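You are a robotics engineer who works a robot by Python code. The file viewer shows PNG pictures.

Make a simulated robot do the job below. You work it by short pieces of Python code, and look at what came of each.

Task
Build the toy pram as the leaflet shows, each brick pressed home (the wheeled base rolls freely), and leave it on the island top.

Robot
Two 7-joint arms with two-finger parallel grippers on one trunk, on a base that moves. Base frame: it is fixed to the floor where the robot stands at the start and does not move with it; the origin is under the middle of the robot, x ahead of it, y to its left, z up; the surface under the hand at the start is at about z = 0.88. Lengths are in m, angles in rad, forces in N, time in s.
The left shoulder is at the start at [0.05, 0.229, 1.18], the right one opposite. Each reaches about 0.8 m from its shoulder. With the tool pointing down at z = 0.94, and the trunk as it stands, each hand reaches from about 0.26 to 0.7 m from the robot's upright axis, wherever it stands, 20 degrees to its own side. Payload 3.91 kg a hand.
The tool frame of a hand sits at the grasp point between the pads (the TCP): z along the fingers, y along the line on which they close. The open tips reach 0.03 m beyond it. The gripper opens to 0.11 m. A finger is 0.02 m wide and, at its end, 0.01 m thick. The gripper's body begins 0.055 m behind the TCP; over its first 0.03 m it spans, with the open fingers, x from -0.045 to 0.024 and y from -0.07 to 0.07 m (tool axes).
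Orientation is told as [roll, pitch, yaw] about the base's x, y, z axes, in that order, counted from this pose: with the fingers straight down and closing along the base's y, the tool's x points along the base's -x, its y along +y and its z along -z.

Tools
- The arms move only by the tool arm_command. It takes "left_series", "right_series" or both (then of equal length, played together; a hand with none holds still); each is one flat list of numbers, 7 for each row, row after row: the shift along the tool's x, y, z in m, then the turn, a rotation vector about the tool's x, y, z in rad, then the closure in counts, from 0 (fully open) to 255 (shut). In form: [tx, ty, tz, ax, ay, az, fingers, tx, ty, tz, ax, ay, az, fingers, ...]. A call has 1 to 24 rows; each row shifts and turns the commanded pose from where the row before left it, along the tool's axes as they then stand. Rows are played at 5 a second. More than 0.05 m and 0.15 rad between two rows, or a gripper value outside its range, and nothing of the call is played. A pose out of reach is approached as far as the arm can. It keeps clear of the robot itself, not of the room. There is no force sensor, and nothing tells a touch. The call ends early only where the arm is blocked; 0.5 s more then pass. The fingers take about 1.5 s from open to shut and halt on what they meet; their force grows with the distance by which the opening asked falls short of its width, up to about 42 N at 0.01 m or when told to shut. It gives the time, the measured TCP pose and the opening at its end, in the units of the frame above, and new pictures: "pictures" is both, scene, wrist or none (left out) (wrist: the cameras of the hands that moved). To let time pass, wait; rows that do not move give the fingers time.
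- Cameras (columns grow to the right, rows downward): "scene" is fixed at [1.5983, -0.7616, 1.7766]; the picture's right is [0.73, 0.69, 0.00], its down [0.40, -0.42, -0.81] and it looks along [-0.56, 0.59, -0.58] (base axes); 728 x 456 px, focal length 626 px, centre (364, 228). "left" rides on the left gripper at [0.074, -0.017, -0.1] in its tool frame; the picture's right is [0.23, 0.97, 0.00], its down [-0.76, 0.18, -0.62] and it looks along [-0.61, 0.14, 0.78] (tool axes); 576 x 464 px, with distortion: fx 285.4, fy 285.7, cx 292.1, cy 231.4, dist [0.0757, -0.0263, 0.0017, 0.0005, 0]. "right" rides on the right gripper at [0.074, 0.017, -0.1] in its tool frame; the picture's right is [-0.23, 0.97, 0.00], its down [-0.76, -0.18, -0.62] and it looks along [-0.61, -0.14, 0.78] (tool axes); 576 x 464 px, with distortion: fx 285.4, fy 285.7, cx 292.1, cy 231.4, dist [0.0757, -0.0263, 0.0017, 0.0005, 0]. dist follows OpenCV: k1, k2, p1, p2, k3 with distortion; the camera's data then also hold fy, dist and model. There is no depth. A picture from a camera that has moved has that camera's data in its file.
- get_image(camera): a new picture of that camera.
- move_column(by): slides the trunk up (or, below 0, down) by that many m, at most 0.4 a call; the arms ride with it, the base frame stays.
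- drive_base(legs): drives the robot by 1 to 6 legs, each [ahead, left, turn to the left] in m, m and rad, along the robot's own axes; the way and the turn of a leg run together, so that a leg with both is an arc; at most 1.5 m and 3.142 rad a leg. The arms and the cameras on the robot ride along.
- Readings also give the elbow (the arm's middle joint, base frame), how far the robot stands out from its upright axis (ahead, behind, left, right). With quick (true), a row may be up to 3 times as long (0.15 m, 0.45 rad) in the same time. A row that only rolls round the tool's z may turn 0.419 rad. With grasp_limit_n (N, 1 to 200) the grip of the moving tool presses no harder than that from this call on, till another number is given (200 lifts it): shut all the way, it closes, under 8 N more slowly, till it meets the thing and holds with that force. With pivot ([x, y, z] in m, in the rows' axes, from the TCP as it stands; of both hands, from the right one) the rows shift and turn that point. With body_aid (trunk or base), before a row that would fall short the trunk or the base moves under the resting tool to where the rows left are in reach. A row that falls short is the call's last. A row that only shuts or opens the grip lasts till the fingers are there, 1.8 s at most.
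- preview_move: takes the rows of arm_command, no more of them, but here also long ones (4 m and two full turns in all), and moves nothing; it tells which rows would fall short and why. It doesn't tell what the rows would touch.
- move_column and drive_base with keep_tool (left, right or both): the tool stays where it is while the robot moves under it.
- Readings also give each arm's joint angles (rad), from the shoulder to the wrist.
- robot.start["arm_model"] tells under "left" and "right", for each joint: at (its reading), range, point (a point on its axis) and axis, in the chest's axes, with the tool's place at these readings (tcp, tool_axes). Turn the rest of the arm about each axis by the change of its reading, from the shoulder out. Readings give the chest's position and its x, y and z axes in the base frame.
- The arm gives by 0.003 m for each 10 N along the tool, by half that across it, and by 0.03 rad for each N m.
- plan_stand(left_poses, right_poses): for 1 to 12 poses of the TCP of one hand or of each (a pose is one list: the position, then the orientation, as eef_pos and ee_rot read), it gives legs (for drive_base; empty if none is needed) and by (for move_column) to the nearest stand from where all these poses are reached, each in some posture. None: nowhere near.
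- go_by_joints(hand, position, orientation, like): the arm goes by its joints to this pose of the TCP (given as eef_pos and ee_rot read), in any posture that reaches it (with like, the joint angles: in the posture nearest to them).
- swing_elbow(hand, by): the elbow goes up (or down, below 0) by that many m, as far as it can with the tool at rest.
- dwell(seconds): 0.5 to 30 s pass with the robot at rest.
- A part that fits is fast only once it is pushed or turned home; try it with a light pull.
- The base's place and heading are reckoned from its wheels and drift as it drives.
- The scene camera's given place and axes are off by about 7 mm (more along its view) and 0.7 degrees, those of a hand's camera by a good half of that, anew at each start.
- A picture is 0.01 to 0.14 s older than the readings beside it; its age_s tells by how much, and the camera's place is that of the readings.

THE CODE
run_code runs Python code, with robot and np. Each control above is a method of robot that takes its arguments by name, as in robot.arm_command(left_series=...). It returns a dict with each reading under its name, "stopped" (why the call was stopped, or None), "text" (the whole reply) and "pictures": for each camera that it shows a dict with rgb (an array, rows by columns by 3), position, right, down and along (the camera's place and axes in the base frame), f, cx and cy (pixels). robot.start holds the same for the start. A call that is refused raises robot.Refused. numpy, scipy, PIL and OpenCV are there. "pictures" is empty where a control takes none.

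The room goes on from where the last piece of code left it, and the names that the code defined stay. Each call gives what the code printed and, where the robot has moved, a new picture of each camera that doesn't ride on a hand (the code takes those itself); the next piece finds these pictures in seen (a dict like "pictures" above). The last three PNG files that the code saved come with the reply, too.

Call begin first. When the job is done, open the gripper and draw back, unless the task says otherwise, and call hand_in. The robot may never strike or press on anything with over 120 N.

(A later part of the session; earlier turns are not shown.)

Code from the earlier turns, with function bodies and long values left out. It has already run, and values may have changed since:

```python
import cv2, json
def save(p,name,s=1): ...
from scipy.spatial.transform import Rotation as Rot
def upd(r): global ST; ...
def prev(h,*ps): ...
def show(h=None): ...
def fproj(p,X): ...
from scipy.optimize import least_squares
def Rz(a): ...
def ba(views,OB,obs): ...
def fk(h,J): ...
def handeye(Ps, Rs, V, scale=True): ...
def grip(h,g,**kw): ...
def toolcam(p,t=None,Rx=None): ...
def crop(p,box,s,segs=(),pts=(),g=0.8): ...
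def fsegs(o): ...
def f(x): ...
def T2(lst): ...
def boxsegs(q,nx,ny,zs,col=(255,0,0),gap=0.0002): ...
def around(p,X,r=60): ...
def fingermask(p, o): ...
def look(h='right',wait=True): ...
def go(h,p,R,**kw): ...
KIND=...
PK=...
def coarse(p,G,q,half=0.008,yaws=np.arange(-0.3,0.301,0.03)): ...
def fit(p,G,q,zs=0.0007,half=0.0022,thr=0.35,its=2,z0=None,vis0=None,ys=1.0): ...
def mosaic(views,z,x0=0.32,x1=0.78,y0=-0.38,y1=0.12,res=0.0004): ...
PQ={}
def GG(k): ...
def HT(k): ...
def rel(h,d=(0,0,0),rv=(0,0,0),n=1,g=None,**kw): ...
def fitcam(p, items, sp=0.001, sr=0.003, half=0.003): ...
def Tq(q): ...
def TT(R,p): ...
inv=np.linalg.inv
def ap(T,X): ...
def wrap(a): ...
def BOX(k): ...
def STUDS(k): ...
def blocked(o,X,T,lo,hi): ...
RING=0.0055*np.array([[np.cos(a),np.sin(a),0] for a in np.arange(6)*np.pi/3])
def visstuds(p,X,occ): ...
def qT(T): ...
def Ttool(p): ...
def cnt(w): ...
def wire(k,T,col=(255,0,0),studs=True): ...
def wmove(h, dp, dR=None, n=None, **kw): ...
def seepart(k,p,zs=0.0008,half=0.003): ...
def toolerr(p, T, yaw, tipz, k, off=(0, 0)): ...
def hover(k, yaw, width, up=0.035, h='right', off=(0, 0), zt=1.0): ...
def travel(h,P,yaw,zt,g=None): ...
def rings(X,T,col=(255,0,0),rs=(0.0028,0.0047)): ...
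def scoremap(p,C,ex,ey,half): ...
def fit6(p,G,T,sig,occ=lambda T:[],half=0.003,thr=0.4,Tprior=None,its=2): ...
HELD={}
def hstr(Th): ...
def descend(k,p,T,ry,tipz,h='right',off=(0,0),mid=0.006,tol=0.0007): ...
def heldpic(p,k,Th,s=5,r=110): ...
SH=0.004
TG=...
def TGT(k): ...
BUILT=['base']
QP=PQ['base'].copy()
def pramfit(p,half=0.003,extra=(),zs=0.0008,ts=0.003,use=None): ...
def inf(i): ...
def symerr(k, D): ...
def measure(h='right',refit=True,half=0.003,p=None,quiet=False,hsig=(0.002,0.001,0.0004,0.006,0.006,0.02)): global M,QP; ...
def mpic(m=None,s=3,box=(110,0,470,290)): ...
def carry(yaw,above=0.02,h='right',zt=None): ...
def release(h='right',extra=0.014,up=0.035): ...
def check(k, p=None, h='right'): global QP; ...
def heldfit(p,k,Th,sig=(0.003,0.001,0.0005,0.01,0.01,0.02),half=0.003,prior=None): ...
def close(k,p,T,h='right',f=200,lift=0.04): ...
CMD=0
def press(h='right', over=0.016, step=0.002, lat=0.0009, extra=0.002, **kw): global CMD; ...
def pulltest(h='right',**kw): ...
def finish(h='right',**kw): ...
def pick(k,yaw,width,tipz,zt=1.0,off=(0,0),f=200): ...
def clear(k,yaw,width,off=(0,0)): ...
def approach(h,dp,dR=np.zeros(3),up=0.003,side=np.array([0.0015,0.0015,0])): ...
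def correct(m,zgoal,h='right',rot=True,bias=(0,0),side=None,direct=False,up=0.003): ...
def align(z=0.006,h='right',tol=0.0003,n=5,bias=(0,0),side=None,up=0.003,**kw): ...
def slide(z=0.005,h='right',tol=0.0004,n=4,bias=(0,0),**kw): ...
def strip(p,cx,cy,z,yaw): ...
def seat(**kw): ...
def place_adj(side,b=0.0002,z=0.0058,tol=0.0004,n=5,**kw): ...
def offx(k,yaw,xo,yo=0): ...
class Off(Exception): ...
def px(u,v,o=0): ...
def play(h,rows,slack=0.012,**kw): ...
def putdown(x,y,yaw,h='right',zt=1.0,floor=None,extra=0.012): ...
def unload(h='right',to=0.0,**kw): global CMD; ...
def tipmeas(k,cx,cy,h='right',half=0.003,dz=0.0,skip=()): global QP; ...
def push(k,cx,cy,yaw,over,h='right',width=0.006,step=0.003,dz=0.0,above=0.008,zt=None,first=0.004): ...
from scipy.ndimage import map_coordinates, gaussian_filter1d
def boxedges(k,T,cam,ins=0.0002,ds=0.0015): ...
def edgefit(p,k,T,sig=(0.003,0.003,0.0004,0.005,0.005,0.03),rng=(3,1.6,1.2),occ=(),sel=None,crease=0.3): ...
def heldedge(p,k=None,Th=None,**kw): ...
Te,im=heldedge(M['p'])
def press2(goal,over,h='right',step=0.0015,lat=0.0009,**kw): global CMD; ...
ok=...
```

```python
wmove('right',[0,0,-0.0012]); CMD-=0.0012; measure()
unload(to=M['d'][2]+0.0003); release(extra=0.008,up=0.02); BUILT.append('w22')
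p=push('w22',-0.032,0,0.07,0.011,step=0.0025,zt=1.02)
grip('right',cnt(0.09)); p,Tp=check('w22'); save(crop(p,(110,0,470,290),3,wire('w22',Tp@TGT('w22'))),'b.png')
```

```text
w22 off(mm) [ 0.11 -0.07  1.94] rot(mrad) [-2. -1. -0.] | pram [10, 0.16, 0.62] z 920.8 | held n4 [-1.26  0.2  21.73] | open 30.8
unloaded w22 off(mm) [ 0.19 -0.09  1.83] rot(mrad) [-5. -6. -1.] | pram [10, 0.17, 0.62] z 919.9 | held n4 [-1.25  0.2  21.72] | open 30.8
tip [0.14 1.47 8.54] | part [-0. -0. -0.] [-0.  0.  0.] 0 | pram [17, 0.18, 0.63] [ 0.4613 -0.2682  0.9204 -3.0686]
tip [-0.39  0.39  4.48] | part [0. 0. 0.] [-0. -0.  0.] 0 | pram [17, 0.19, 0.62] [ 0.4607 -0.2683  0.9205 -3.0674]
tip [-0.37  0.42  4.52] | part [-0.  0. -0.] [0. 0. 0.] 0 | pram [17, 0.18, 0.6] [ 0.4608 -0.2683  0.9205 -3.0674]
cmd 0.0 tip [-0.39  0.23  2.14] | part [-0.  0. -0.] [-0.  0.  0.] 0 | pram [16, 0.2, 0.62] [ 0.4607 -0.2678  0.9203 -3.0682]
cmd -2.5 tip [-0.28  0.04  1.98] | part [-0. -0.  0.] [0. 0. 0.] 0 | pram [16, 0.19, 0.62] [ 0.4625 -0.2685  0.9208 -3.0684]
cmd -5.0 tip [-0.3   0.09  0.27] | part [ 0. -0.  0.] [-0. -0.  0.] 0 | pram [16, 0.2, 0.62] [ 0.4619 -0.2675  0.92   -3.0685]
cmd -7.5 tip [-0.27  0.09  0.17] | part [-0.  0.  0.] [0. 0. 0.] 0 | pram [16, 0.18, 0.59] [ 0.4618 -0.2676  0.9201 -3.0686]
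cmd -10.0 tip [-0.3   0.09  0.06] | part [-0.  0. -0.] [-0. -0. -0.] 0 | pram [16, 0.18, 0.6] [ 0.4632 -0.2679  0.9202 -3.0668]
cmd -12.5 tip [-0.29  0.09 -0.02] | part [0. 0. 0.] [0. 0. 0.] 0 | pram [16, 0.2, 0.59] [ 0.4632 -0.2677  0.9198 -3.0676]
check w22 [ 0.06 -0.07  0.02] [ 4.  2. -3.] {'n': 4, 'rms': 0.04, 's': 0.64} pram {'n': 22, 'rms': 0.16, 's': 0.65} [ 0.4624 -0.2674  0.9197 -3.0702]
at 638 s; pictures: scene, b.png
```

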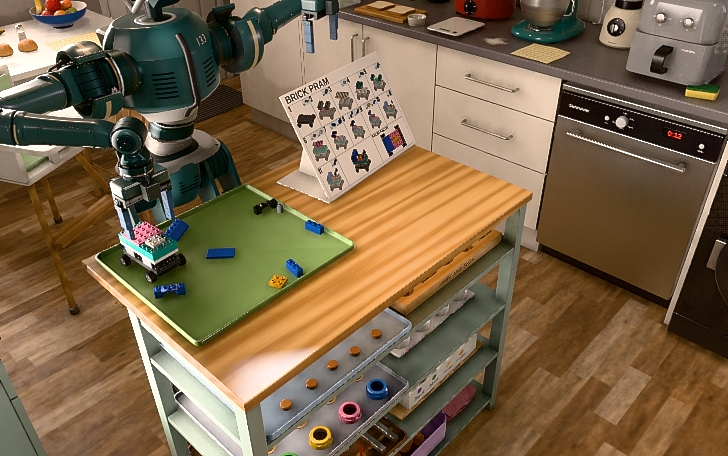

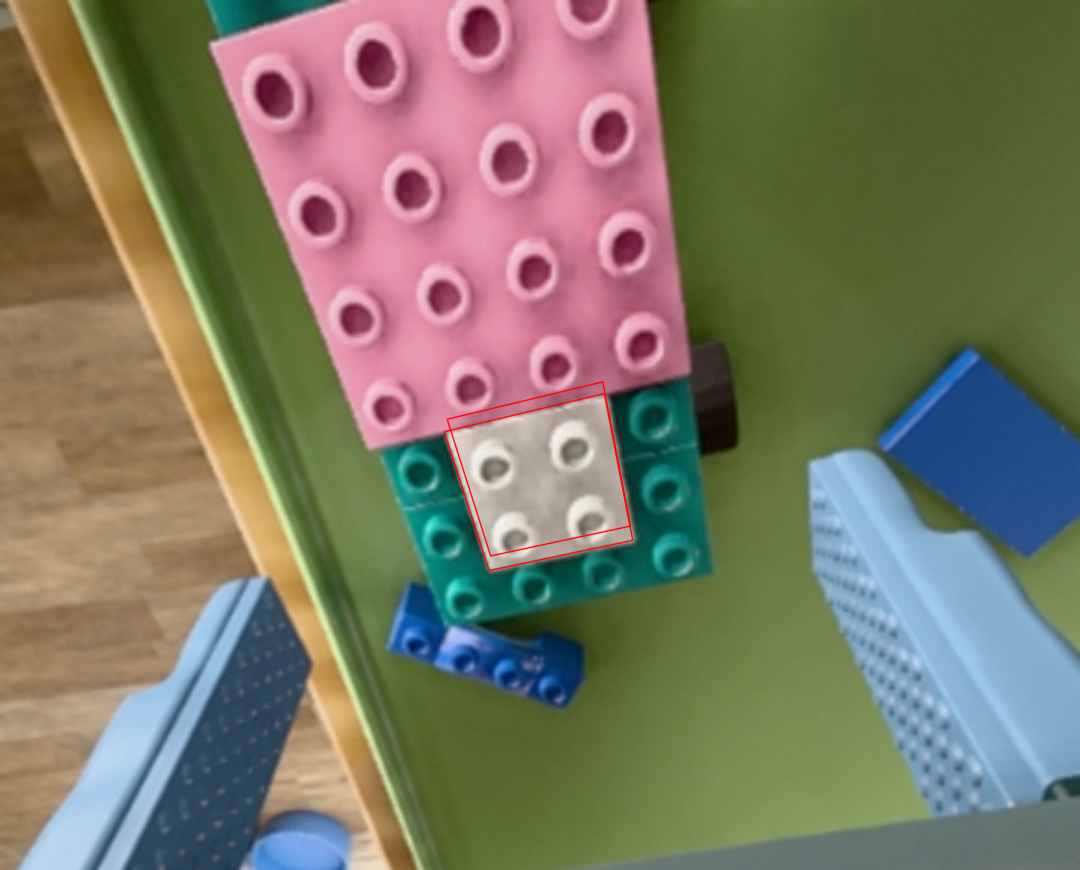

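```python
clear('barch',-2.14,0.028)
pick('barch',-2.14,0.028,0.008,zt=1.03)
putdown(0.63,-0.19,-1.57,zt=0.97)
travel('right',[0.45,-0.2,1.03],0.0,1.03)
PQ['rnd1'][3]=0; PQ['rnd2'][3]=0
t=prev('right',([0.36,-0.231,1.02],[0,0,0]),([0.36,-0.231,0.92],[0,0,0]),([0.366,-0.27,0.92],[0,0,0]))
show('right')
```

```text
barch yaw -2.14 [('base', np.float64(26.5)), ('tile', np.float64(109.0))] x 0.555..0.609 y -0.322..-0.278
hover barch {'n': 4, 'rms': 0.57, 's': 0.59} err [ 1.0385  1.7814 -0.501 ] [ -6.2459   2.1819 -12.257 ]
mid {'n': 4, 'rms': 0.52, 's': 0.6} [ 0.181   0.203  -6.1843] [ 6.9039  1.9972 -5.7007]
low {'n': 4, 'rms': 0.34, 's': 0.6} [ 0.6731 -0.3648  0.5983] [-1.6956 -2.9939  3.3543]
before pos [ 0.07  0.81 14.2 ] turn(z,y,x) [-0.0034  0.0002 -0.0034]
closed pos [ 0.24  0.18 14.21] turn(z,y,x) [ 0.0014  0.0002 -0.0034] {'n': 1, 'rms': 0.0, 's': 0.63} 0.0146
lifted pos [ 0.19  0.08 14.21] turn(z,y,x) [ 0.0012  0.0002 -0.0034] {'n': 1, 'rms': 0.0, 's': 0.67} opening 0.0146
put barch [ 0.6303 -0.1911  0.9079  1.5603] {'n': 4, 'rms': 0.47, 's': 0.61}
right hand would fall short: row 1, 2 (row 1: joint 4 at its end (1 is at the shoulder); short by 0.028 m and 0.0 rad; another posture of the arm reaches the last pose; with body_aid the robot looks for a place from which the rows are in reach)
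right [0.4493, -0.2029, 1.0314] [0.005, -0.005, 0.0] open 0.027 J [1.915, 1.1, -1.972, 2.293, -1.517, 1.395, -1.981] elb [0.3117, -0.4684, 1.2717]
t 660.0 chest [0.1112, 0.0303, 1.2246] base [0.1117, 0.0305, 0.004]
at 660 s; pictures: scene, a.png
```

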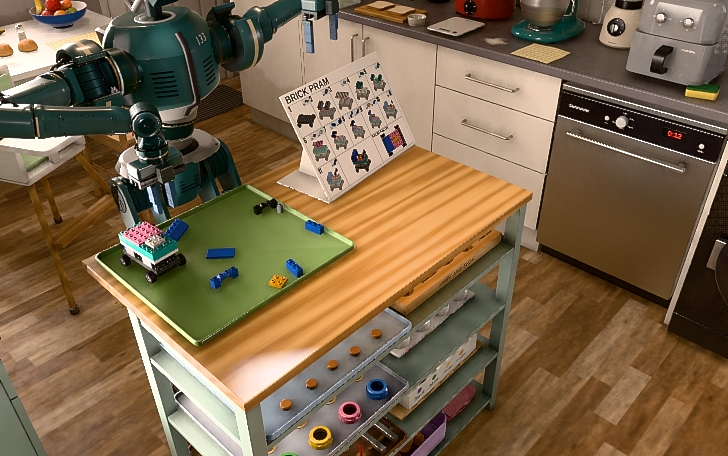

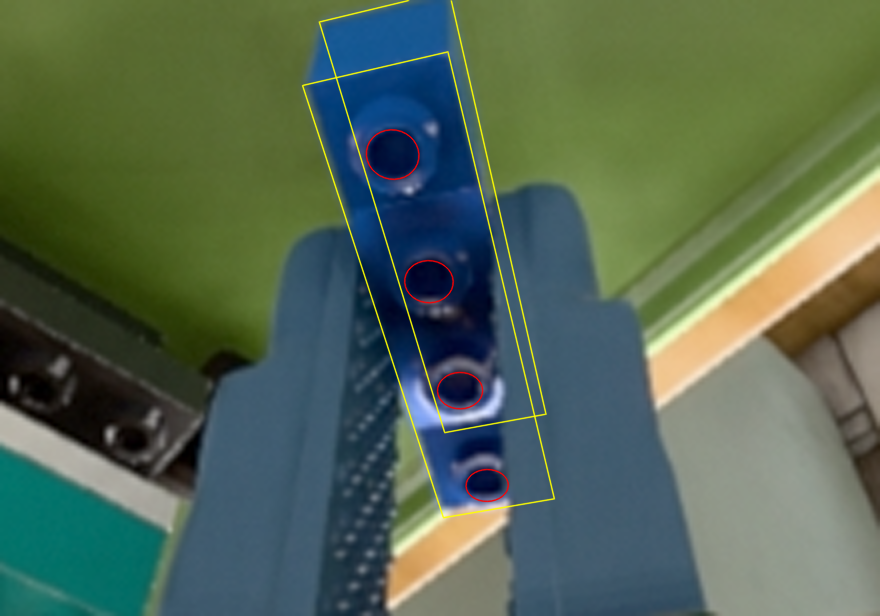

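```python
def relocate():
    # after a drive: find the pram again and shift the map with it
    global QP
    p=look(); q0=QP.copy(); Tp,i=pramfit(p,0.006); q1=qT(Tp); print('pram',inf(i),q1,(q1-q0)*1e3)
    if i['n']>=8:
        QP[[0,1,3]]=q1[[0,1,3]]; D=Tq(QP)@inv(Tq(q0))
        for k in PQ: PQ[k]=qT(D@Tq(PQ[k]))
    return p
travel('right',[0.50,-0.26,1.03],0.0,1.03); relocate()
r=upd(robot.drive_base(legs=[[-0.05,0,0]])); print(r['stopped'])
travel('right',[0.50,-0.26,1.03],0.0,1.03); relocate()
t=prev('right',([0.36,-0.231,1.02],[0,0,0]),([0.36,-0.231,0.92],[0,0,0]),([0.366,-0.27,0.92],[0,0,0]))
if 'every' in t:
    o=offx('rnd1',0,-0.002,0.0005)
    p,T,ry=hover('rnd1',0.0,0.022,zt=1.02,off=o)
    T2_,i=seepart('b12',p,half=0.005); PQ['b12']=qT(T2_); print(PQ['b12'],PQ['rnd1']); clear('rnd1',0,0.022,o)
    save(crop(p,(150,50,430,270),4,wire('rnd1',T)+wire('b12',T2_)),'a.png')
```

```text
pram {'n': 22, 'rms': 0.15, 's': 0.65} [ 0.4615 -0.2682  0.9203 -3.0697] [-0.8975 -0.8275  0.1861  0.5354]
None
pram {'n': 22, 'rms': 0.14, 's': 0.64} [ 0.4614 -0.2683  0.9191 -3.0703] [-0.0291 -0.0776 -0.9911 -0.5759]
every row is in reach
hover rnd1 {'n': 1, 'rms': 0.0, 's': 0.7} err [ 0.382   1.0926 -1.7012] [1.1918 1.6469 0.2927]
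[ 0.3673 -0.2697  0.9073  1.5531] [ 0.3589 -0.2307  0.9073 -0.    ]
rnd1 yaw 0.00 [('b12', np.float64(0.9)), ('base', np.float64(23.9))] x 0.351..0.371 y -0.253..-0.208
at 668 s; pictures: scene, a.png
```

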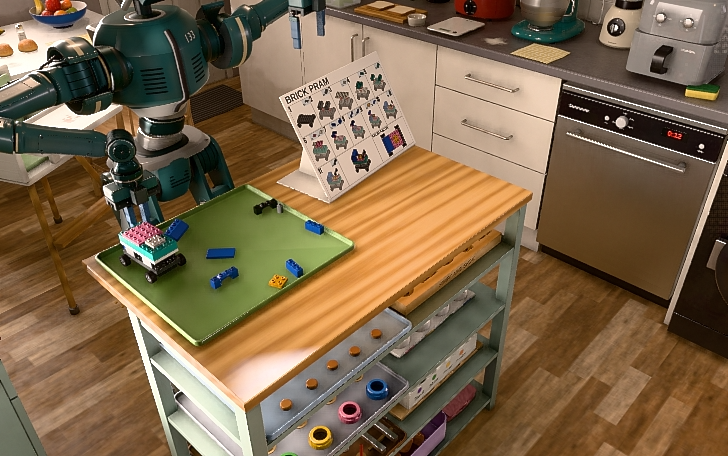

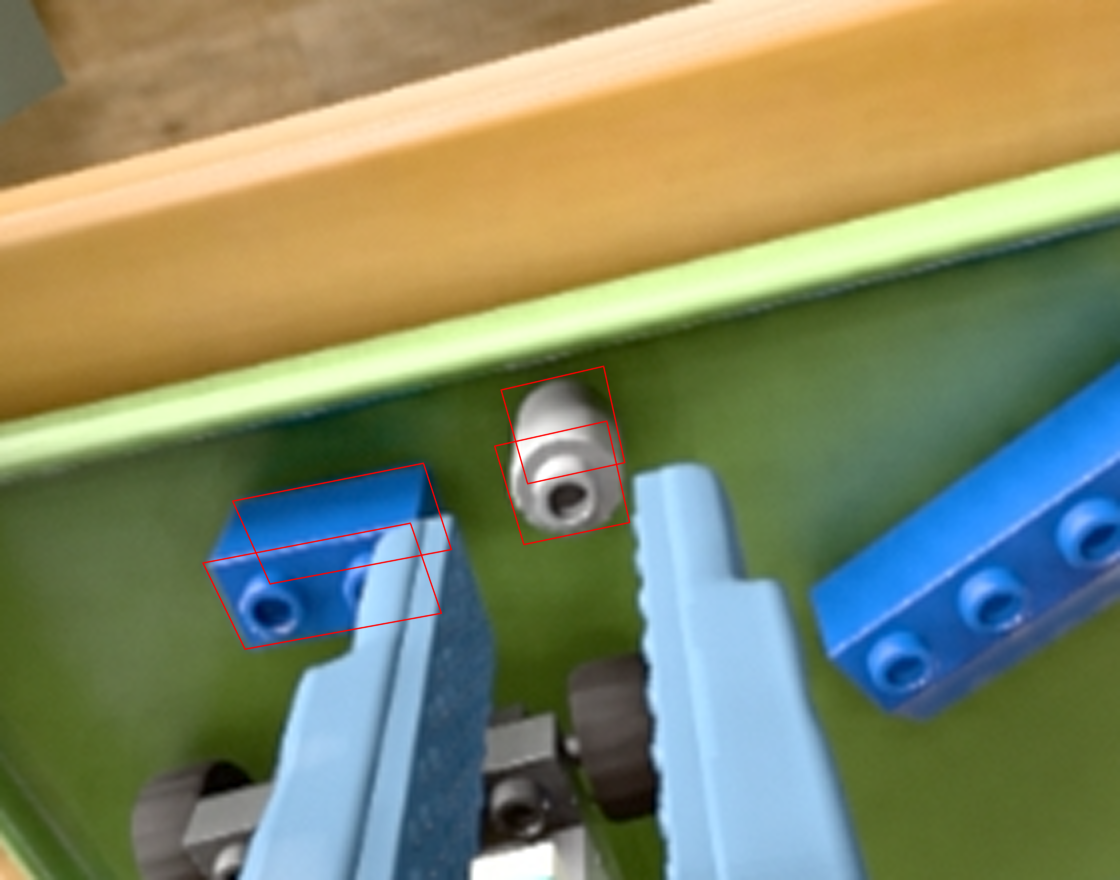

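```python
def setring(r):
    global RING
    RING=r*np.array([[np.cos(a),np.sin(a),0] for a in np.arange(6)*np.pi/3])
setring(0.0042)
o=offx('rnd1',0,-0.002,0.001)
p,T=descend('rnd1',p,T,ry,0.009,off=o,mid=0.013)
p,Th=close('rnd1',p,T); save(heldpic(p,'rnd1',Th,6,70),'a.png')
p=putdown(0.56,-0.03,0.0,zt=1.02); save(crop(p,(150,50,430,270),3,wire('rnd1',Tq(PQ['rnd1']))),'b.png')
```

```text
mid {'n': 1, 'rms': 0.0, 's': 0.68} [ -0.0784   1.0315 -12.6244] [1.2371 1.2753 0.8232]
low {'n': 1, 'rms': 0.0, 's': 0.71} [-0.4703 -0.1755  1.6586] [1.6104 2.0922 0.7778]
low {'n': 1, 'rms': 0.0, 's': 0.72} [ 0.246   0.8973 -1.0707] [-5.0786 -6.2163 -5.8218]
low {'n': 1, 'rms': 0.0, 's': 0.72} [ 0.5728 -0.8272 -0.5363] [1.8743 1.7868 1.766 ]
before pos [ 1.45 -1.8  16.34] turn(z,y,x) [ 3.1399  0.0018 -0.0019]
closed pos [ 1.58 -0.09 16.34] turn(z,y,x) [ 3.1399  0.0018 -0.0019] {'n': 1, 'rms': 0.0, 's': 0.67} 0.0144
lifted pos [ 1.46 -0.17 16.34] turn(z,y,x) [ 3.1399  0.0018 -0.0019] {'n': 1, 'rms': 0.0, 's': 0.67} opening 0.0144
put rnd1 [ 0.5621 -0.0307  0.9073  0.0013] {'n': 1, 'rms': 0.0, 's': 0.68}
at 685 s; pictures: scene, a.png, b.png
```

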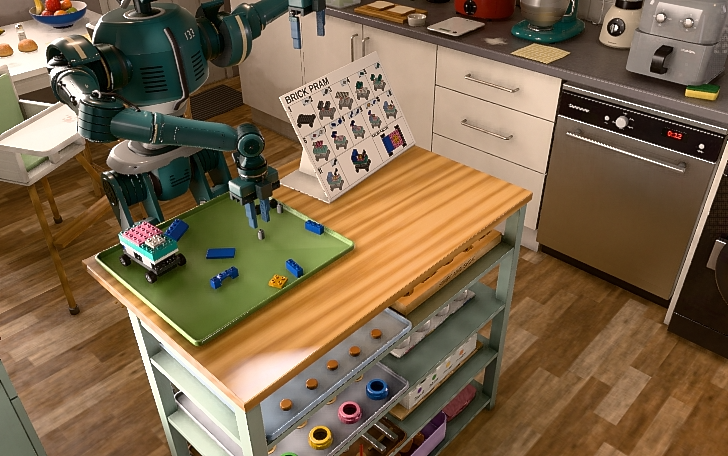

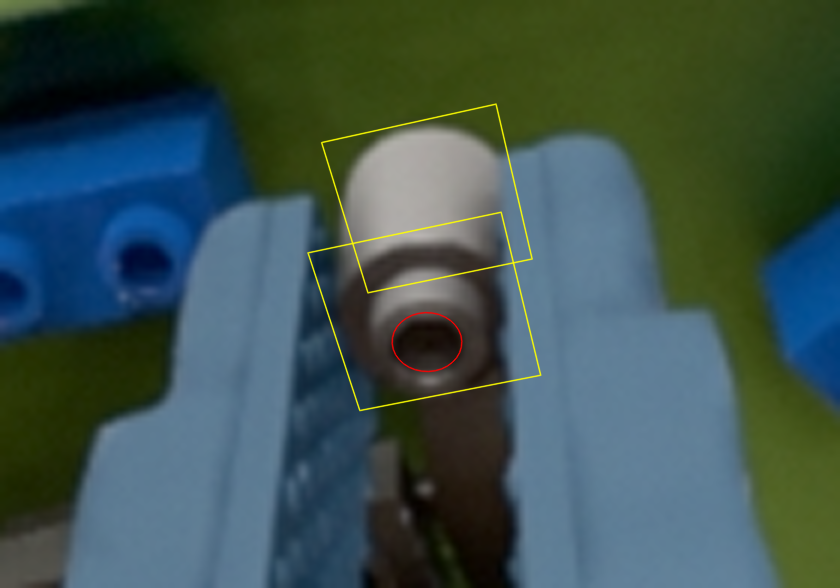

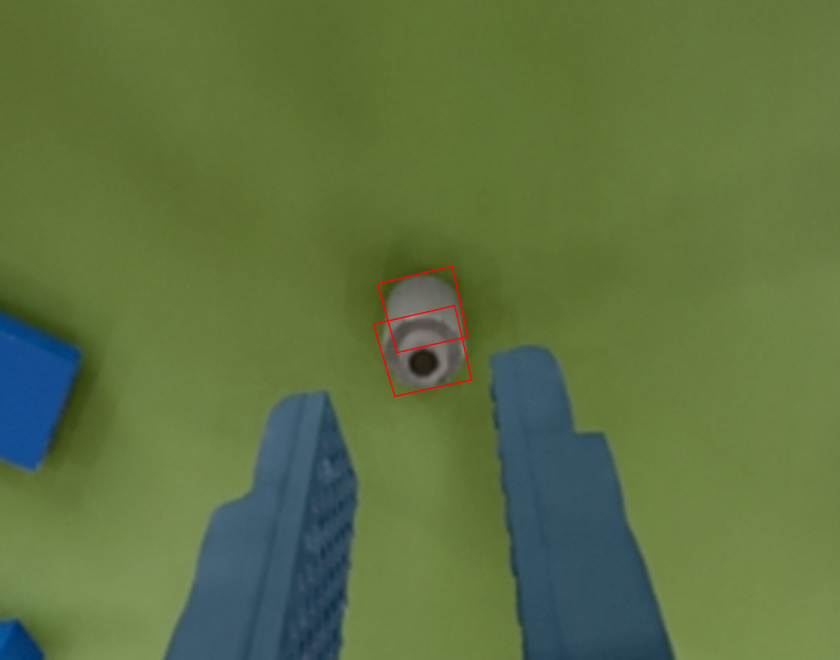

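```python
clear('b12',0,0.044)
pick('b12',-0.02,0.044,0.009,zt=1.02)
p=putdown(0.46,-0.07,0.0,zt=1.0); save(crop(p,(150,50,430,270),3,wire('b12',Tq(PQ['b12']))),'b.png')
clear('slope',0.54,0.078,(0,-0.007))
```

```text
b12 yaw -0.02 [('base', np.float64(17.0)), ('slope', np.float64(40.3))] x 0.357..0.378 y -0.303..-0.236
hover b12 {'n': 2, 'rms': 0.04, 's': 0.69} err [ 0.008   0.3587 -3.558 ] [ 1.4669 -5.7575 -3.0498]
mid {'n': 2, 'rms': 0.05, 's': 0.66} [ 0.9948  0.8306 -5.5476] [0.875  7.2716 2.8863]
low {'n': 2, 'rms': 0.09, 's': 0.66} [-0.0678 -0.5893 -0.5924] [ 1.0169 -7.3197  4.576 ]
before pos [-0.06 -0.57 16.39] turn(z,y,x) [ 1.5662 -0.0073 -0.0011]
closed pos [ 0.07 -0.78 16.4 ] turn(z,y,x) [ 1.5707 -0.0073 -0.0011] {'n': 1, 'rms': 0.0, 's': 0.65} 0.0305
lifted pos [ 0.28 -0.67 16.41] turn(z,y,x) [ 1.5705 -0.0073 -0.0011] {'n': 1, 'rms': 0.0, 's': 0.62} opening 0.0305
put b12 [ 0.4604 -0.0734  0.9072  1.5579] {'n': 2, 'rms': 0.03, 's': 0.66}
slope yaw 0.54 [('base', np.float64(10.7)), ('b12', np.float64(81.0))] x 0.357..0.426 y -0.213..-0.116
at 705 s; pictures: scene, a.png, b.png
```

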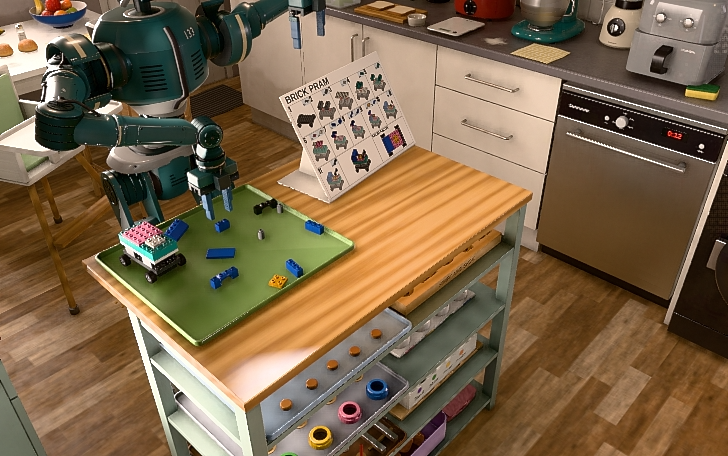

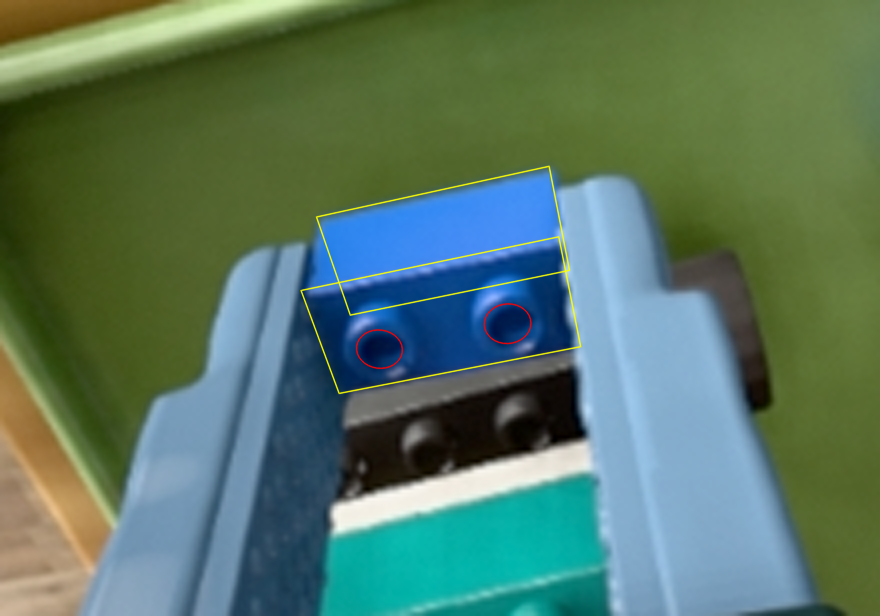

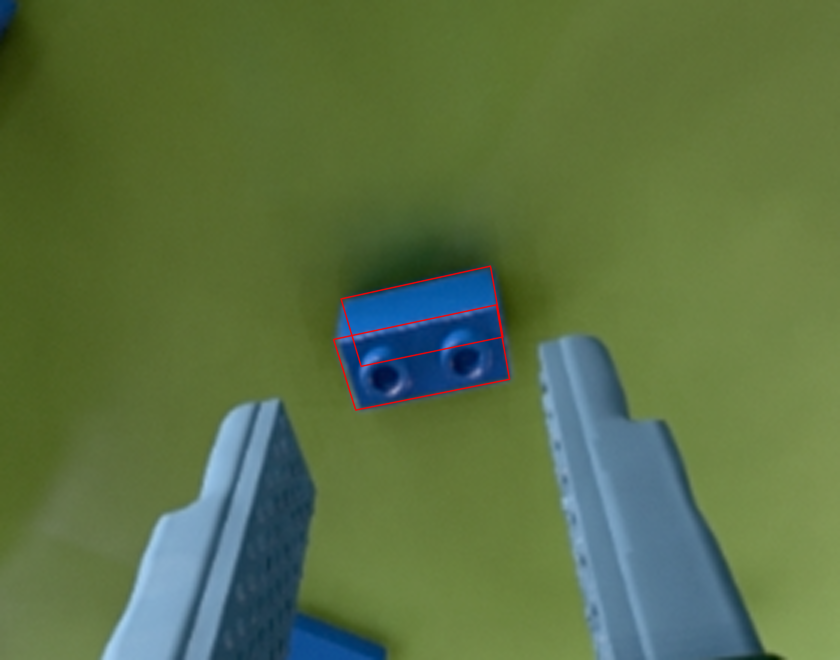

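```python
travel('right',[0.46,-0.2,1.03],0.0,1.03)
r=upd(robot.drive_base(legs=[[0.05,0,0]])); print(r['stopped'])
travel('right',[0.50,-0.26,1.03],0.0,1.03); relocate()
TG['b13b']=(-40,24,64,0); TG['b13a']=(-40,-24,64,0)
clear('b13b',-1.43,0.06)
t=prev('right',([0.634,0.076,1.0],[0,0,-1.43]),([0.634,0.076,0.92],[0,0,-1.43]))
if 'every' in t:
    travel('right',[0.62,0.0,1.0],-1.43,1.03)
    pick('b13b',-1.43,0.06,0.0122,zt=0.97)
    Te,im=heldedge(look()); save(im,'b.png')
```

```text
None
pram {'n': 24, 'rms': 0.17, 's': 0.65} [ 0.4612 -0.268   0.9204 -3.0709] [-0.189   0.2629  0.336  -0.6065]
b13b yaw -1.43 [('rnd2', np.float64(77.5)), ('rnd1', np.float64(85.4))] x 0.591..0.676 y 0.059..0.091
every row is in reach
hover b13b {'n': 3, 'rms': 0.03, 's': 0.57} err [-0.0272  1.0901 -1.7258] [-3.1821  2.8595  5.4655]
mid {'n': 3, 'rms': 0.07, 's': 0.47} [-1.3166  0.4304 -5.471 ] [ 4.5991 -3.3547 -2.2633]
low {'n': 2, 'rms': 0.11, 's': 0.49} [ 0.3969 -0.9363 -0.1626] [-1.0387  3.696   0.0039]
low {'n': 2, 'rms': 0.15, 's': 0.5} [ 0.3619  0.309  -0.417 ] [-1.6734  3.3349  6.3193]
before pos [ 0.23  0.33 19.42] turn(z,y,x) [ 1.5645 -0.0012  0.0035]
closed pos [ 0.25 -0.44 19.42] turn(z,y,x) [ 1.5708 -0.0011  0.0036] {'n': 1, 'rms': 0.0, 's': 0.54} 0.0462
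lifted pos [ 0.27 -0.43 19.42] turn(z,y,x) [ 1.5707 -0.0011  0.0036] {'n': 1, 'rms': 0.0, 's': 0.54} opening 0.0462
edges pos [ 0.02 -0.03 19.79] turn(z,y,x) [ 1.5753 -0.0032  0.0033] 75 0.4
at 723 s; pictures: scene, a.png, b.png
```

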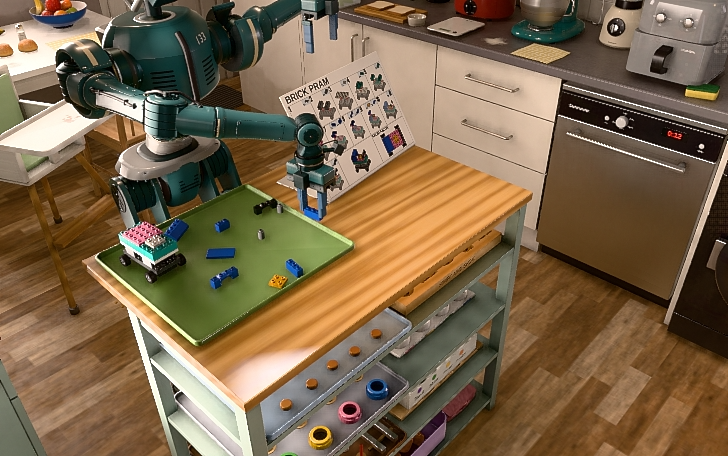

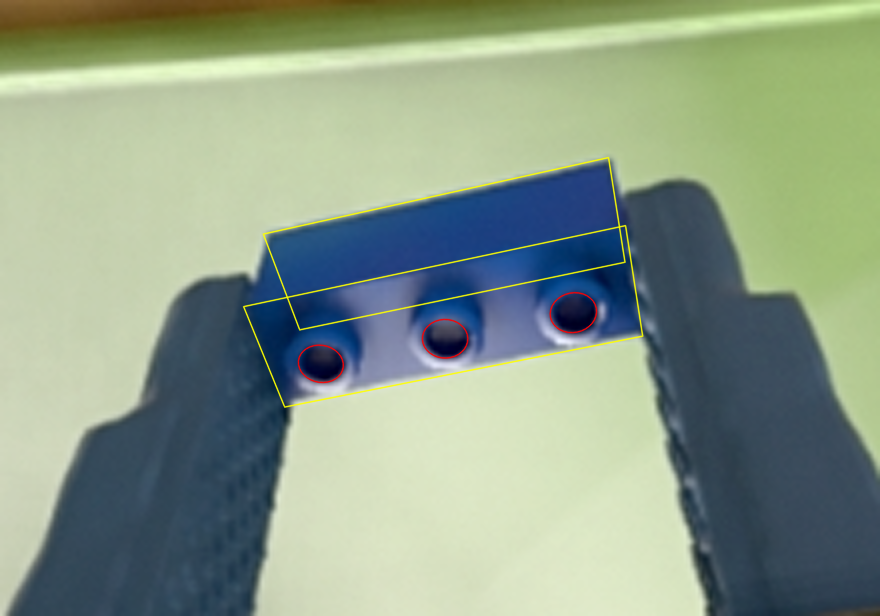

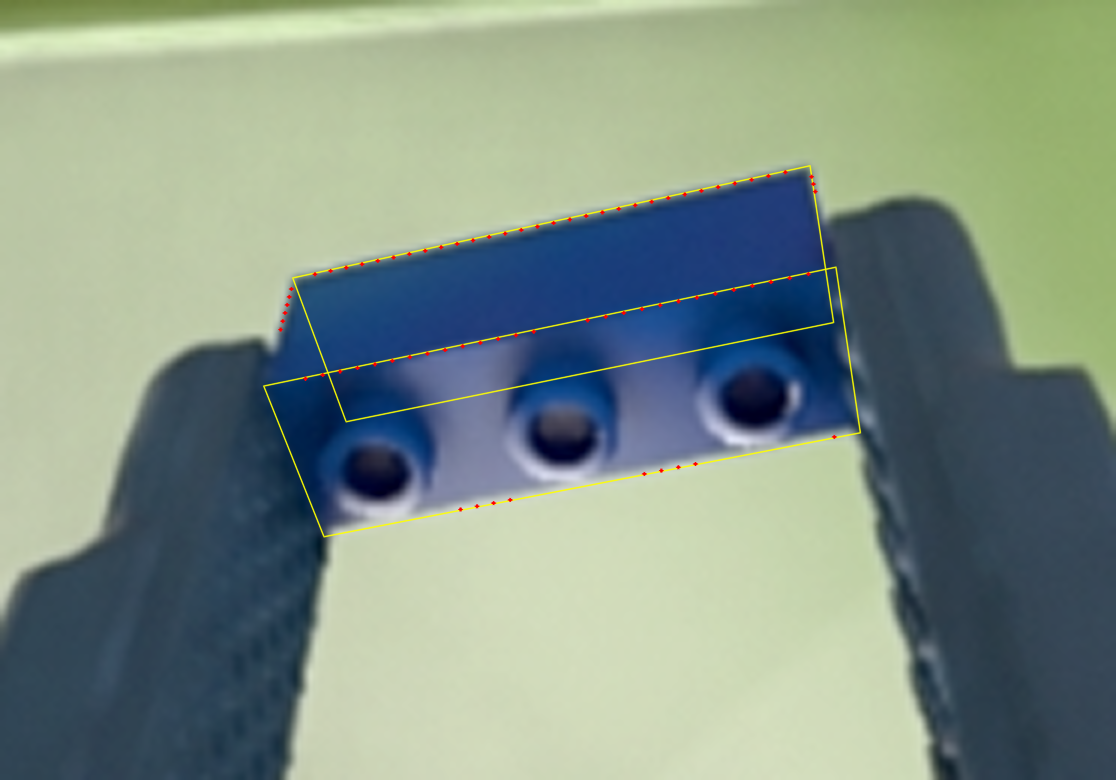

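```python
SH=0.0045; FLOOR=0.8836
def fixheld(p=None,**kw):
    k,Th=HELD['right']; Te,im=heldedge(p or look(),**kw); HELD['right']=(k,Te); return im
im=fixheld(sig=(0.003,0.0006,0.0002,0.003,0.003,0.02))
wmove('right',[0,-0.06,0.02])
carry(-1.5,above=0.022,zt=1.04)
print(align(0.012,bias=(-0.0012,0.0012),side=(-1,1),tol=0.0006,n=3,refit=False))
Te,im=heldedge(M['p']); Th_,i=heldfit(M['p'],*HELD['right']); print(hstr(Th_),inf(i)); save(im,'a.png'); save(mpic(),'b.png')
```

```text
edges pos [-0.08 -0.07 19.49] turn(z,y,x) [ 1.5754 -0.002   0.0035] 75 0.38
b13b off(mm) [ 1.52  0.53 21.36] rot(mrad) [ 1. -6. -4.] | pram [27, 0.13, 0.68] z 920.0 | held nNone [-0.08 -0.07 19.49] | open 46.2
b13b off(mm) [-1.34  0.32 12.02] rot(mrad) [-1. -9. -5.] | pram [28, 0.12, 0.68] z 919.6 | held nNone [-0.08 -0.07 19.49] | open 46.2
b13b off(mm) [-0.58  1.06 11.85] rot(mrad) [ 1. -8. -4.] | pram [28, 0.12, 0.68] z 920.6 | held nNone [-0.08 -0.07 19.49] | open 46.2
b13b off(mm) [-1.19  1.04 12.36] rot(mrad) [-5. -1.  4.] | pram [28, 0.12, 0.68] z 920.5 | held nNone [-0.08 -0.07 19.49] | open 46.2
True
edges pos [ 0.21 -0.12 19.7 ] turn(z,y,x) [ 1.5742 -0.0027  0.003 ] 76 0.44
pos [ 0.02 -0.66 19.6 ] turn(z,y,x) [ 1.5608 -0.002   0.0056] {'n': 2, 'rms': 0.09, 's': 0.53}
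at 735 s; pictures: scene, a.png, b.png
```

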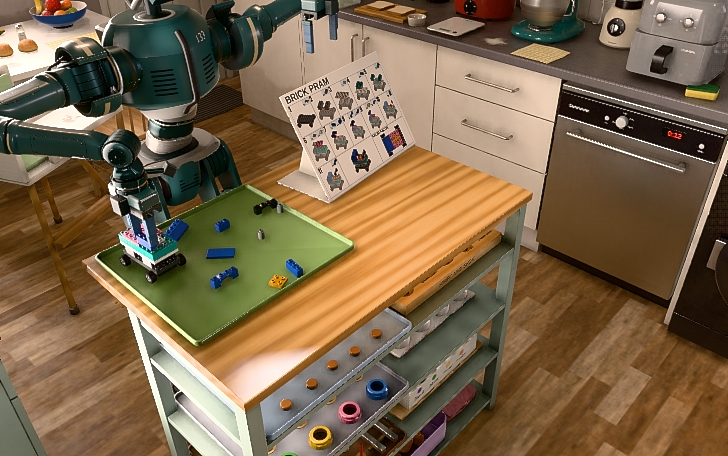

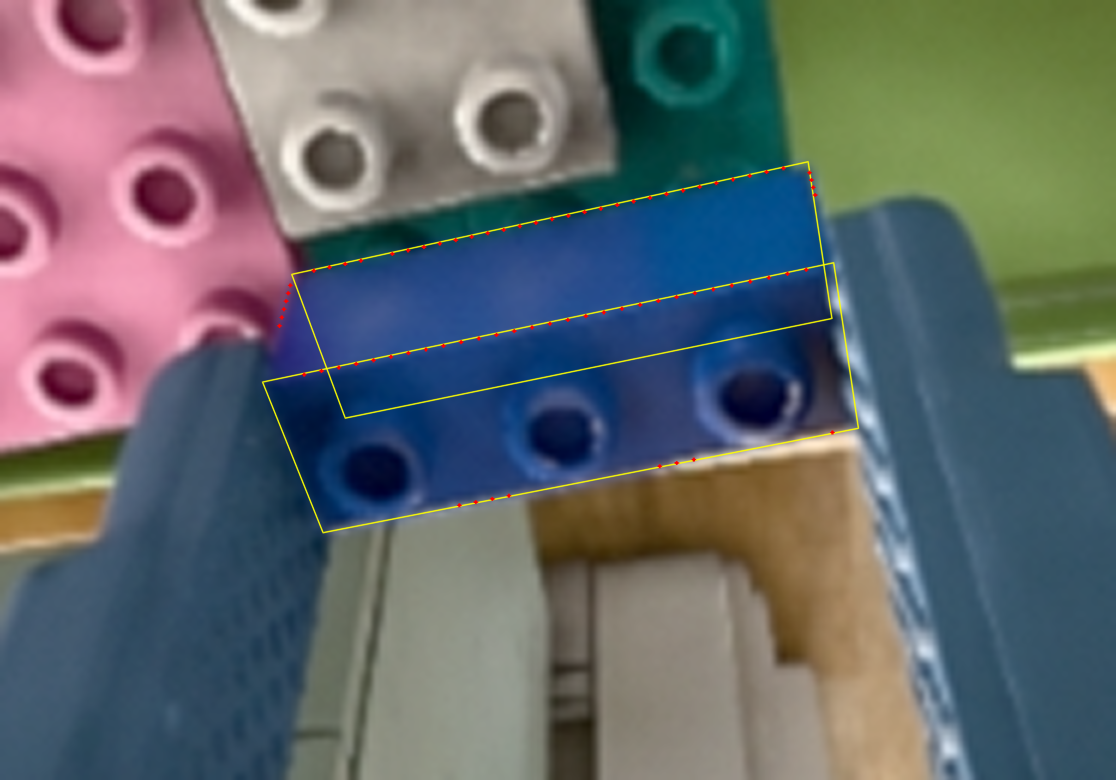

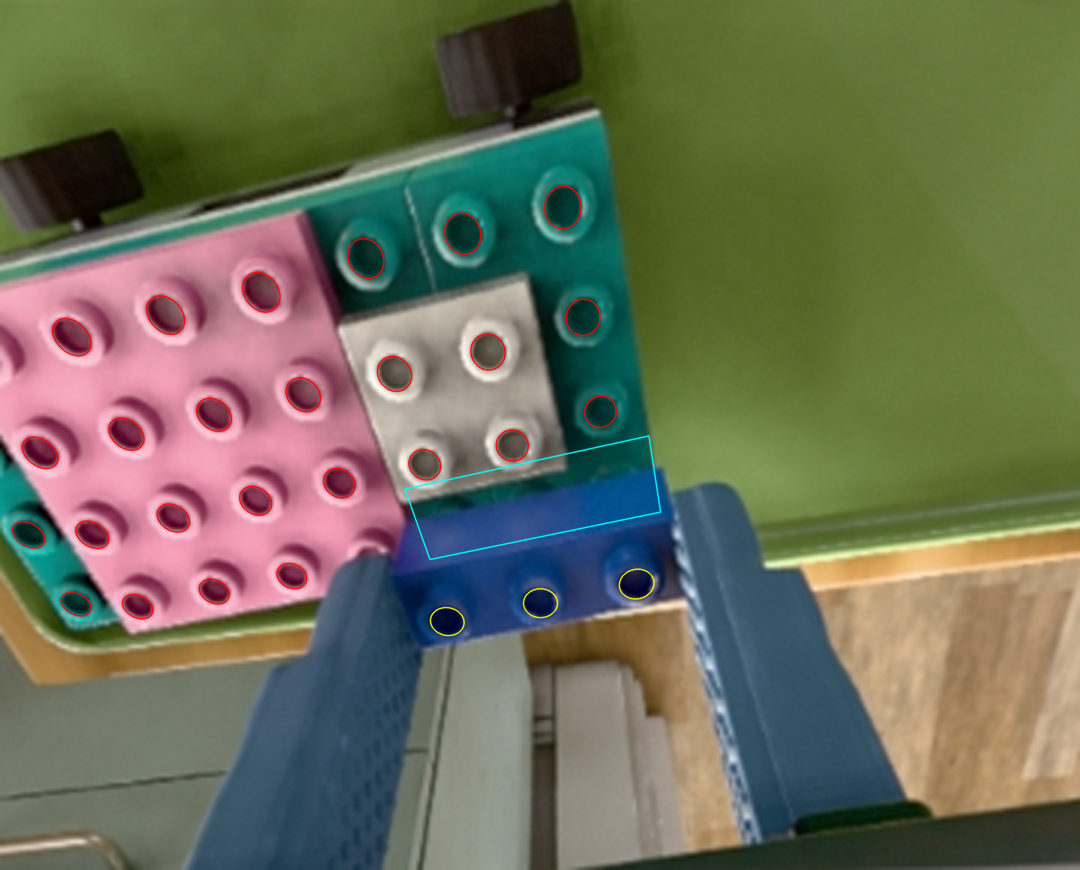

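```python
k,Th=HELD['right']; Th=Th.copy(); Th[0,3]=0.00005; Th[1,3]=-0.00025; Th[2,3]=0.01955; HELD['right']=(k,Th)
NF=dict(refit=False)
wmove('right',[0,0,0.0052-M['d'][2]],step=0.002); measure(**NF)
ok=align(0.005,bias=(-0.0001,0.0001),side=(-0.7,0.7),tol=0.0004,n=6,up=0.0009,**NF); print(ok)
if np.hypot(*M['d'][:2])<0.0006: seat(over=0.009,step=0.0015,**NF)
```

```text
b13b off(mm) [-0.88  0.5   4.21] rot(mrad) [-6. -2.  4.] | pram [28, 0.11, 0.68] z 919.8 | held nNone [ 0.05 -0.25 19.55] | open 46.2
b13b off(mm) [-0.98  0.51  4.41] rot(mrad) [-6. -1.  4.] | pram [28, 0.11, 0.68] z 919.7 | held nNone [ 0.05 -0.25 19.55] | open 46.2
b13b off(mm) [0.28 0.28 4.98] rot(mrad) [-6. -1.  4.] | pram [27, 0.11, 0.68] z 920.2 | held nNone [ 0.05 -0.25 19.55] | open 46.2
b13b off(mm) [-0.51  0.32  5.44] rot(mrad) [-7. -1.  4.] | pram [28, 0.12, 0.67] z 921.0 | held nNone [ 0.05 -0.25 19.55] | open 46.2
b13b off(mm) [-0.82  0.11  5.62] rot(mrad) [-4. -1. -4.] | pram [28, 0.13, 0.68] z 920.2 | held nNone [ 0.05 -0.25 19.55] | open 46.2
b13b off(mm) [-0.03  0.58  4.53] rot(mrad) [-5. -1. -5.] | pram [27, 0.12, 0.67] z 921.1 | held nNone [ 0.05 -0.25 19.55] | open 46.2
b13b off(mm) [0.19 0.16 4.54] rot(mrad) [-5. -1. -6.] | pram [27, 0.12, 0.67] z 921.1 | held nNone [ 0.05 -0.25 19.55] | open 46.2
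True
cmd 2.5 b13b off(mm) [0.27 0.15 3.45] rot(mrad) [-4. -3. -5.] | pram [27, 0.11, 0.67] z 921.2 | held nNone [ 0.05 -0.25 19.55] | open 46.2
cmd 1.0 b13b off(mm) [0.12 0.51 2.75] rot(mrad) [-2. -2. -7.] | pram [27, 0.11, 0.67] z 920.9 | held nNone [ 0.05 -0.25 19.55] | open 46.2
cmd -0.5 b13b off(mm) [0.12 0.49 2.43] rot(mrad) [ 1.  1. -8.] | pram [27, 0.13, 0.67] z 921.0 | held nNone [ 0.05 -0.25 19.55] | open 46.2
cmd -2.0 b13b off(mm) [0.09 0.5  1.49] rot(mrad) [-1.  1. -7.] | pram [27, 0.13, 0.68] z 920.7 | held nNone [ 0.05 -0.25 19.55] | open 46.2
cmd -3.5 b13b off(mm) [ 0.09  0.51 -0.3 ] rot(mrad) [-3. -0. -7.] | pram [27, 0.12, 0.66] z 920.5 | held nNone [ 0.05 -0.25 19.55] | open 46.2
cmd -5.5 b13b off(mm) [ 0.07  0.48 -0.23] rot(mrad) [ 0.  1. -7.] | pram [27, 0.12, 0.67] z 920.6 | held nNone [ 0.05 -0.25 19.55] | open 46.2
unloaded b13b off(mm) [ 0.05  0.48 -0.13] rot(mrad) [-5. -2. -5.] | pram [27, 0.12, 0.67] z 920.8 | held nNone [ 0.05 -0.25 19.55] | open 46.2
pull b13b off(mm) [0.01 0.51 0.26] rot(mrad) [-9. -1. -4.] | pram [28, 0.2, 0.67] z 923.0 | held nNone [ 0.05 -0.25 19.55] | open 46.2
back b13b off(mm) [ 0.1   0.54 -0.08] rot(mrad) [-5. -2. -7.] | pram [27, 0.15, 0.67] z 921.4 | held nNone [ 0.05 -0.25 19.55] | open 46.2
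FAST
check b13b [0.34 0.46 0.22] [-0.  2.  4.] {'n': 3, 'rms': 0.11, 's': 0.63} pram {'n': 29, 'rms': 0.11, 's': 0.68} [ 0.4599 -0.2685  0.9207 -3.0533]
at 758 s; pictures: scene, b.png
```

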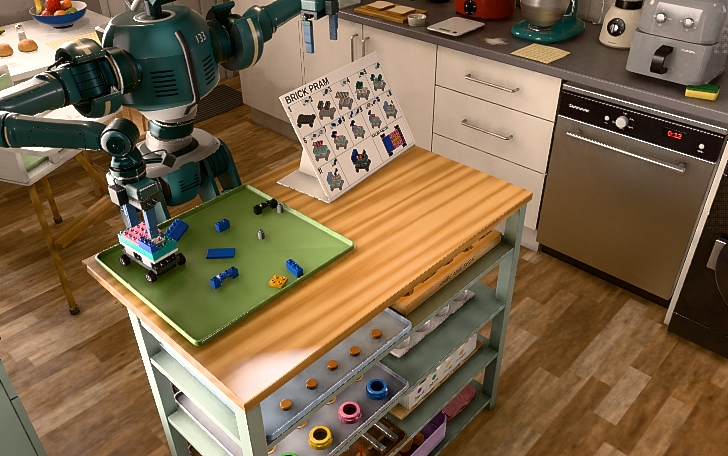

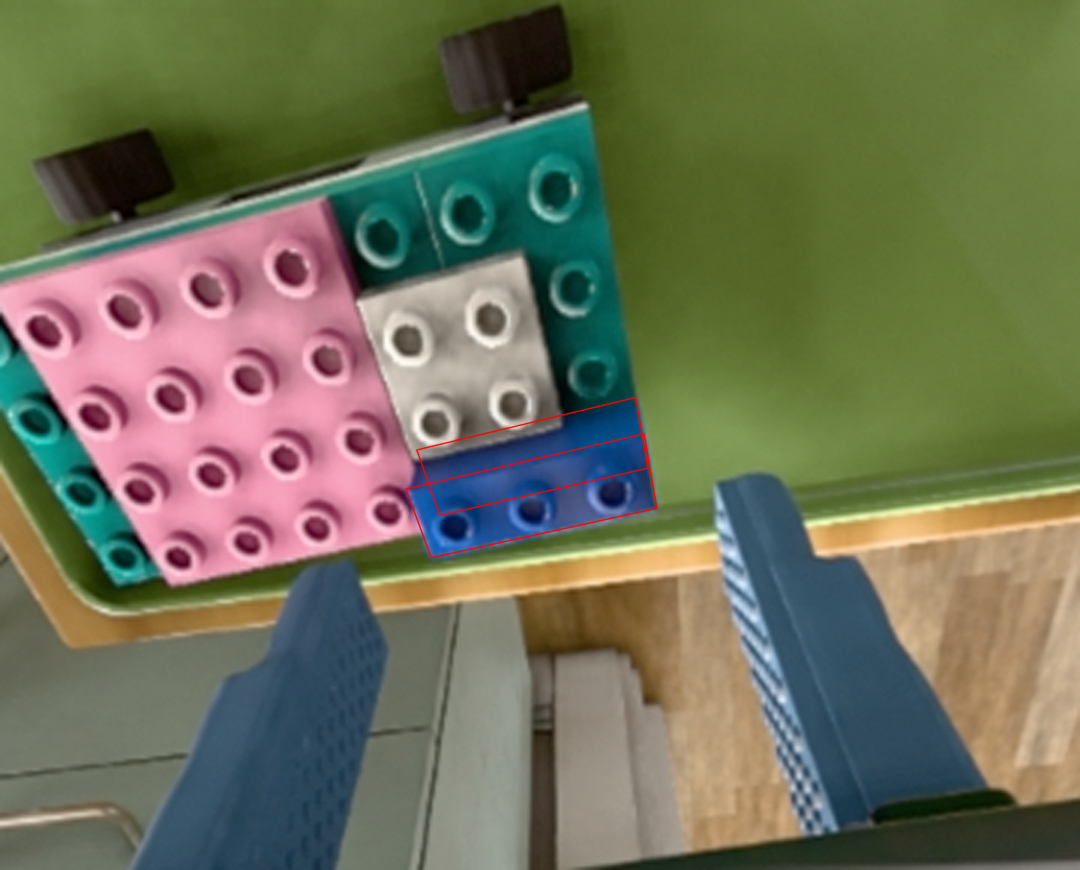

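```python
clear('b12',-1.58,0.028)
pick('b12',-1.58,0.028,0.0125,zt=1.04)
Th_s=HELD['right'][1].copy()
im=fixheld(sig=(0.003,0.0006,0.0002,0.002,0.002,0.005)); save(im,'a.png')
carry(-1.5,above=0.028,zt=1.05)
print(align(0.025,bias=(-0.0012,-0.0015),side=(-1,-1),tol=0.0006,n=3,**NF))
Te,im=heldedge(M['p']); Th_,i=heldfit(M['p'],*HELD['right']); print(hstr(Th_),inf(i)); save(mpic(),'b.png')
```

```text
b12 yaw -1.58 [('slope', np.float64(64.1)), ('tile', np.float64(64.2))] x 0.435..0.486 y -0.083..-0.063
hover b12 {'n': 2, 'rms': 0.04, 's': 0.61} err [-1.2503  0.8598  0.996 ] [-1.7131 -6.7489 10.1391]
mid {'n': 2, 'rms': 0.07, 's': 0.58} [ 1.2221 -0.3332 -6.4252] [ 1.0547 -1.2889 -8.7231]
low {'n': 2, 'rms': 0.03, 's': 0.6} [-0.3182  0.0431 -1.4609] [-3.3002  5.0834 -5.1217]
low {'n': 2, 'rms': 0.04, 's': 0.63} [0.186  1.314  0.9256] [ 2.574  -2.4288  1.2298]
low {'n': 2, 'rms': 0.05, 's': 0.62} [-0.0166 -0.6813  0.1238] [ 1.9947 -2.0435 -2.0729]
before pos [-0.64  0.03 18.68] turn(z,y,x) [ 0.0021  0.002  -0.002 ]
closed pos [-0.43 -0.27 18.52] turn(z,y,x) [ 0.017   0.0006 -0.002 ] {'n': 2, 'rms': 0.24, 's': 0.65} 0.0142
lifted pos [-0.49 -0.31 18.51] turn(z,y,x) [ 0.0117  0.0006 -0.002 ] {'n': 2, 'rms': 0.26, 's': 0.6} opening 0.0142
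edges pos [-0.65 -0.13 18.53] turn(z,y,x) [ 0.0118  0.0006 -0.0019] 42 0.39
b12 off(mm) [ 1.11  1.14 30.5 ] rot(mrad) [ 2.  5. -5.] | pram [25, 0.11, 0.67] z 919.5 | held nNone [-0.65 -0.13 18.53] | open 14.2
b12 off(mm) [-0.85 -2.4  24.02] rot(mrad) [1. 7. 4.] | pram [24, 0.11, 0.67] z 920.8 | held nNone [-0.65 -0.13 18.53] | open 14.2
b12 off(mm) [-1.52 -1.72 25.54] rot(mrad) [2. 7. 5.] | pram [24, 0.13, 0.67] z 920.4 | held nNone [-0.65 -0.13 18.53] | open 14.2
True
edges pos [-0.13  0.41 18.45] turn(z,y,x) [ 0.0027  0.0003 -0.0033] 36 0.38
pos [-1.35 -1.05 18.48] turn(z,y,x) [ 0.0089  0.0007 -0.0019] {'n': 1, 'rms': 0.02, 's': 0.44}
at 778 s; pictures: scene, a.png, b.png
```

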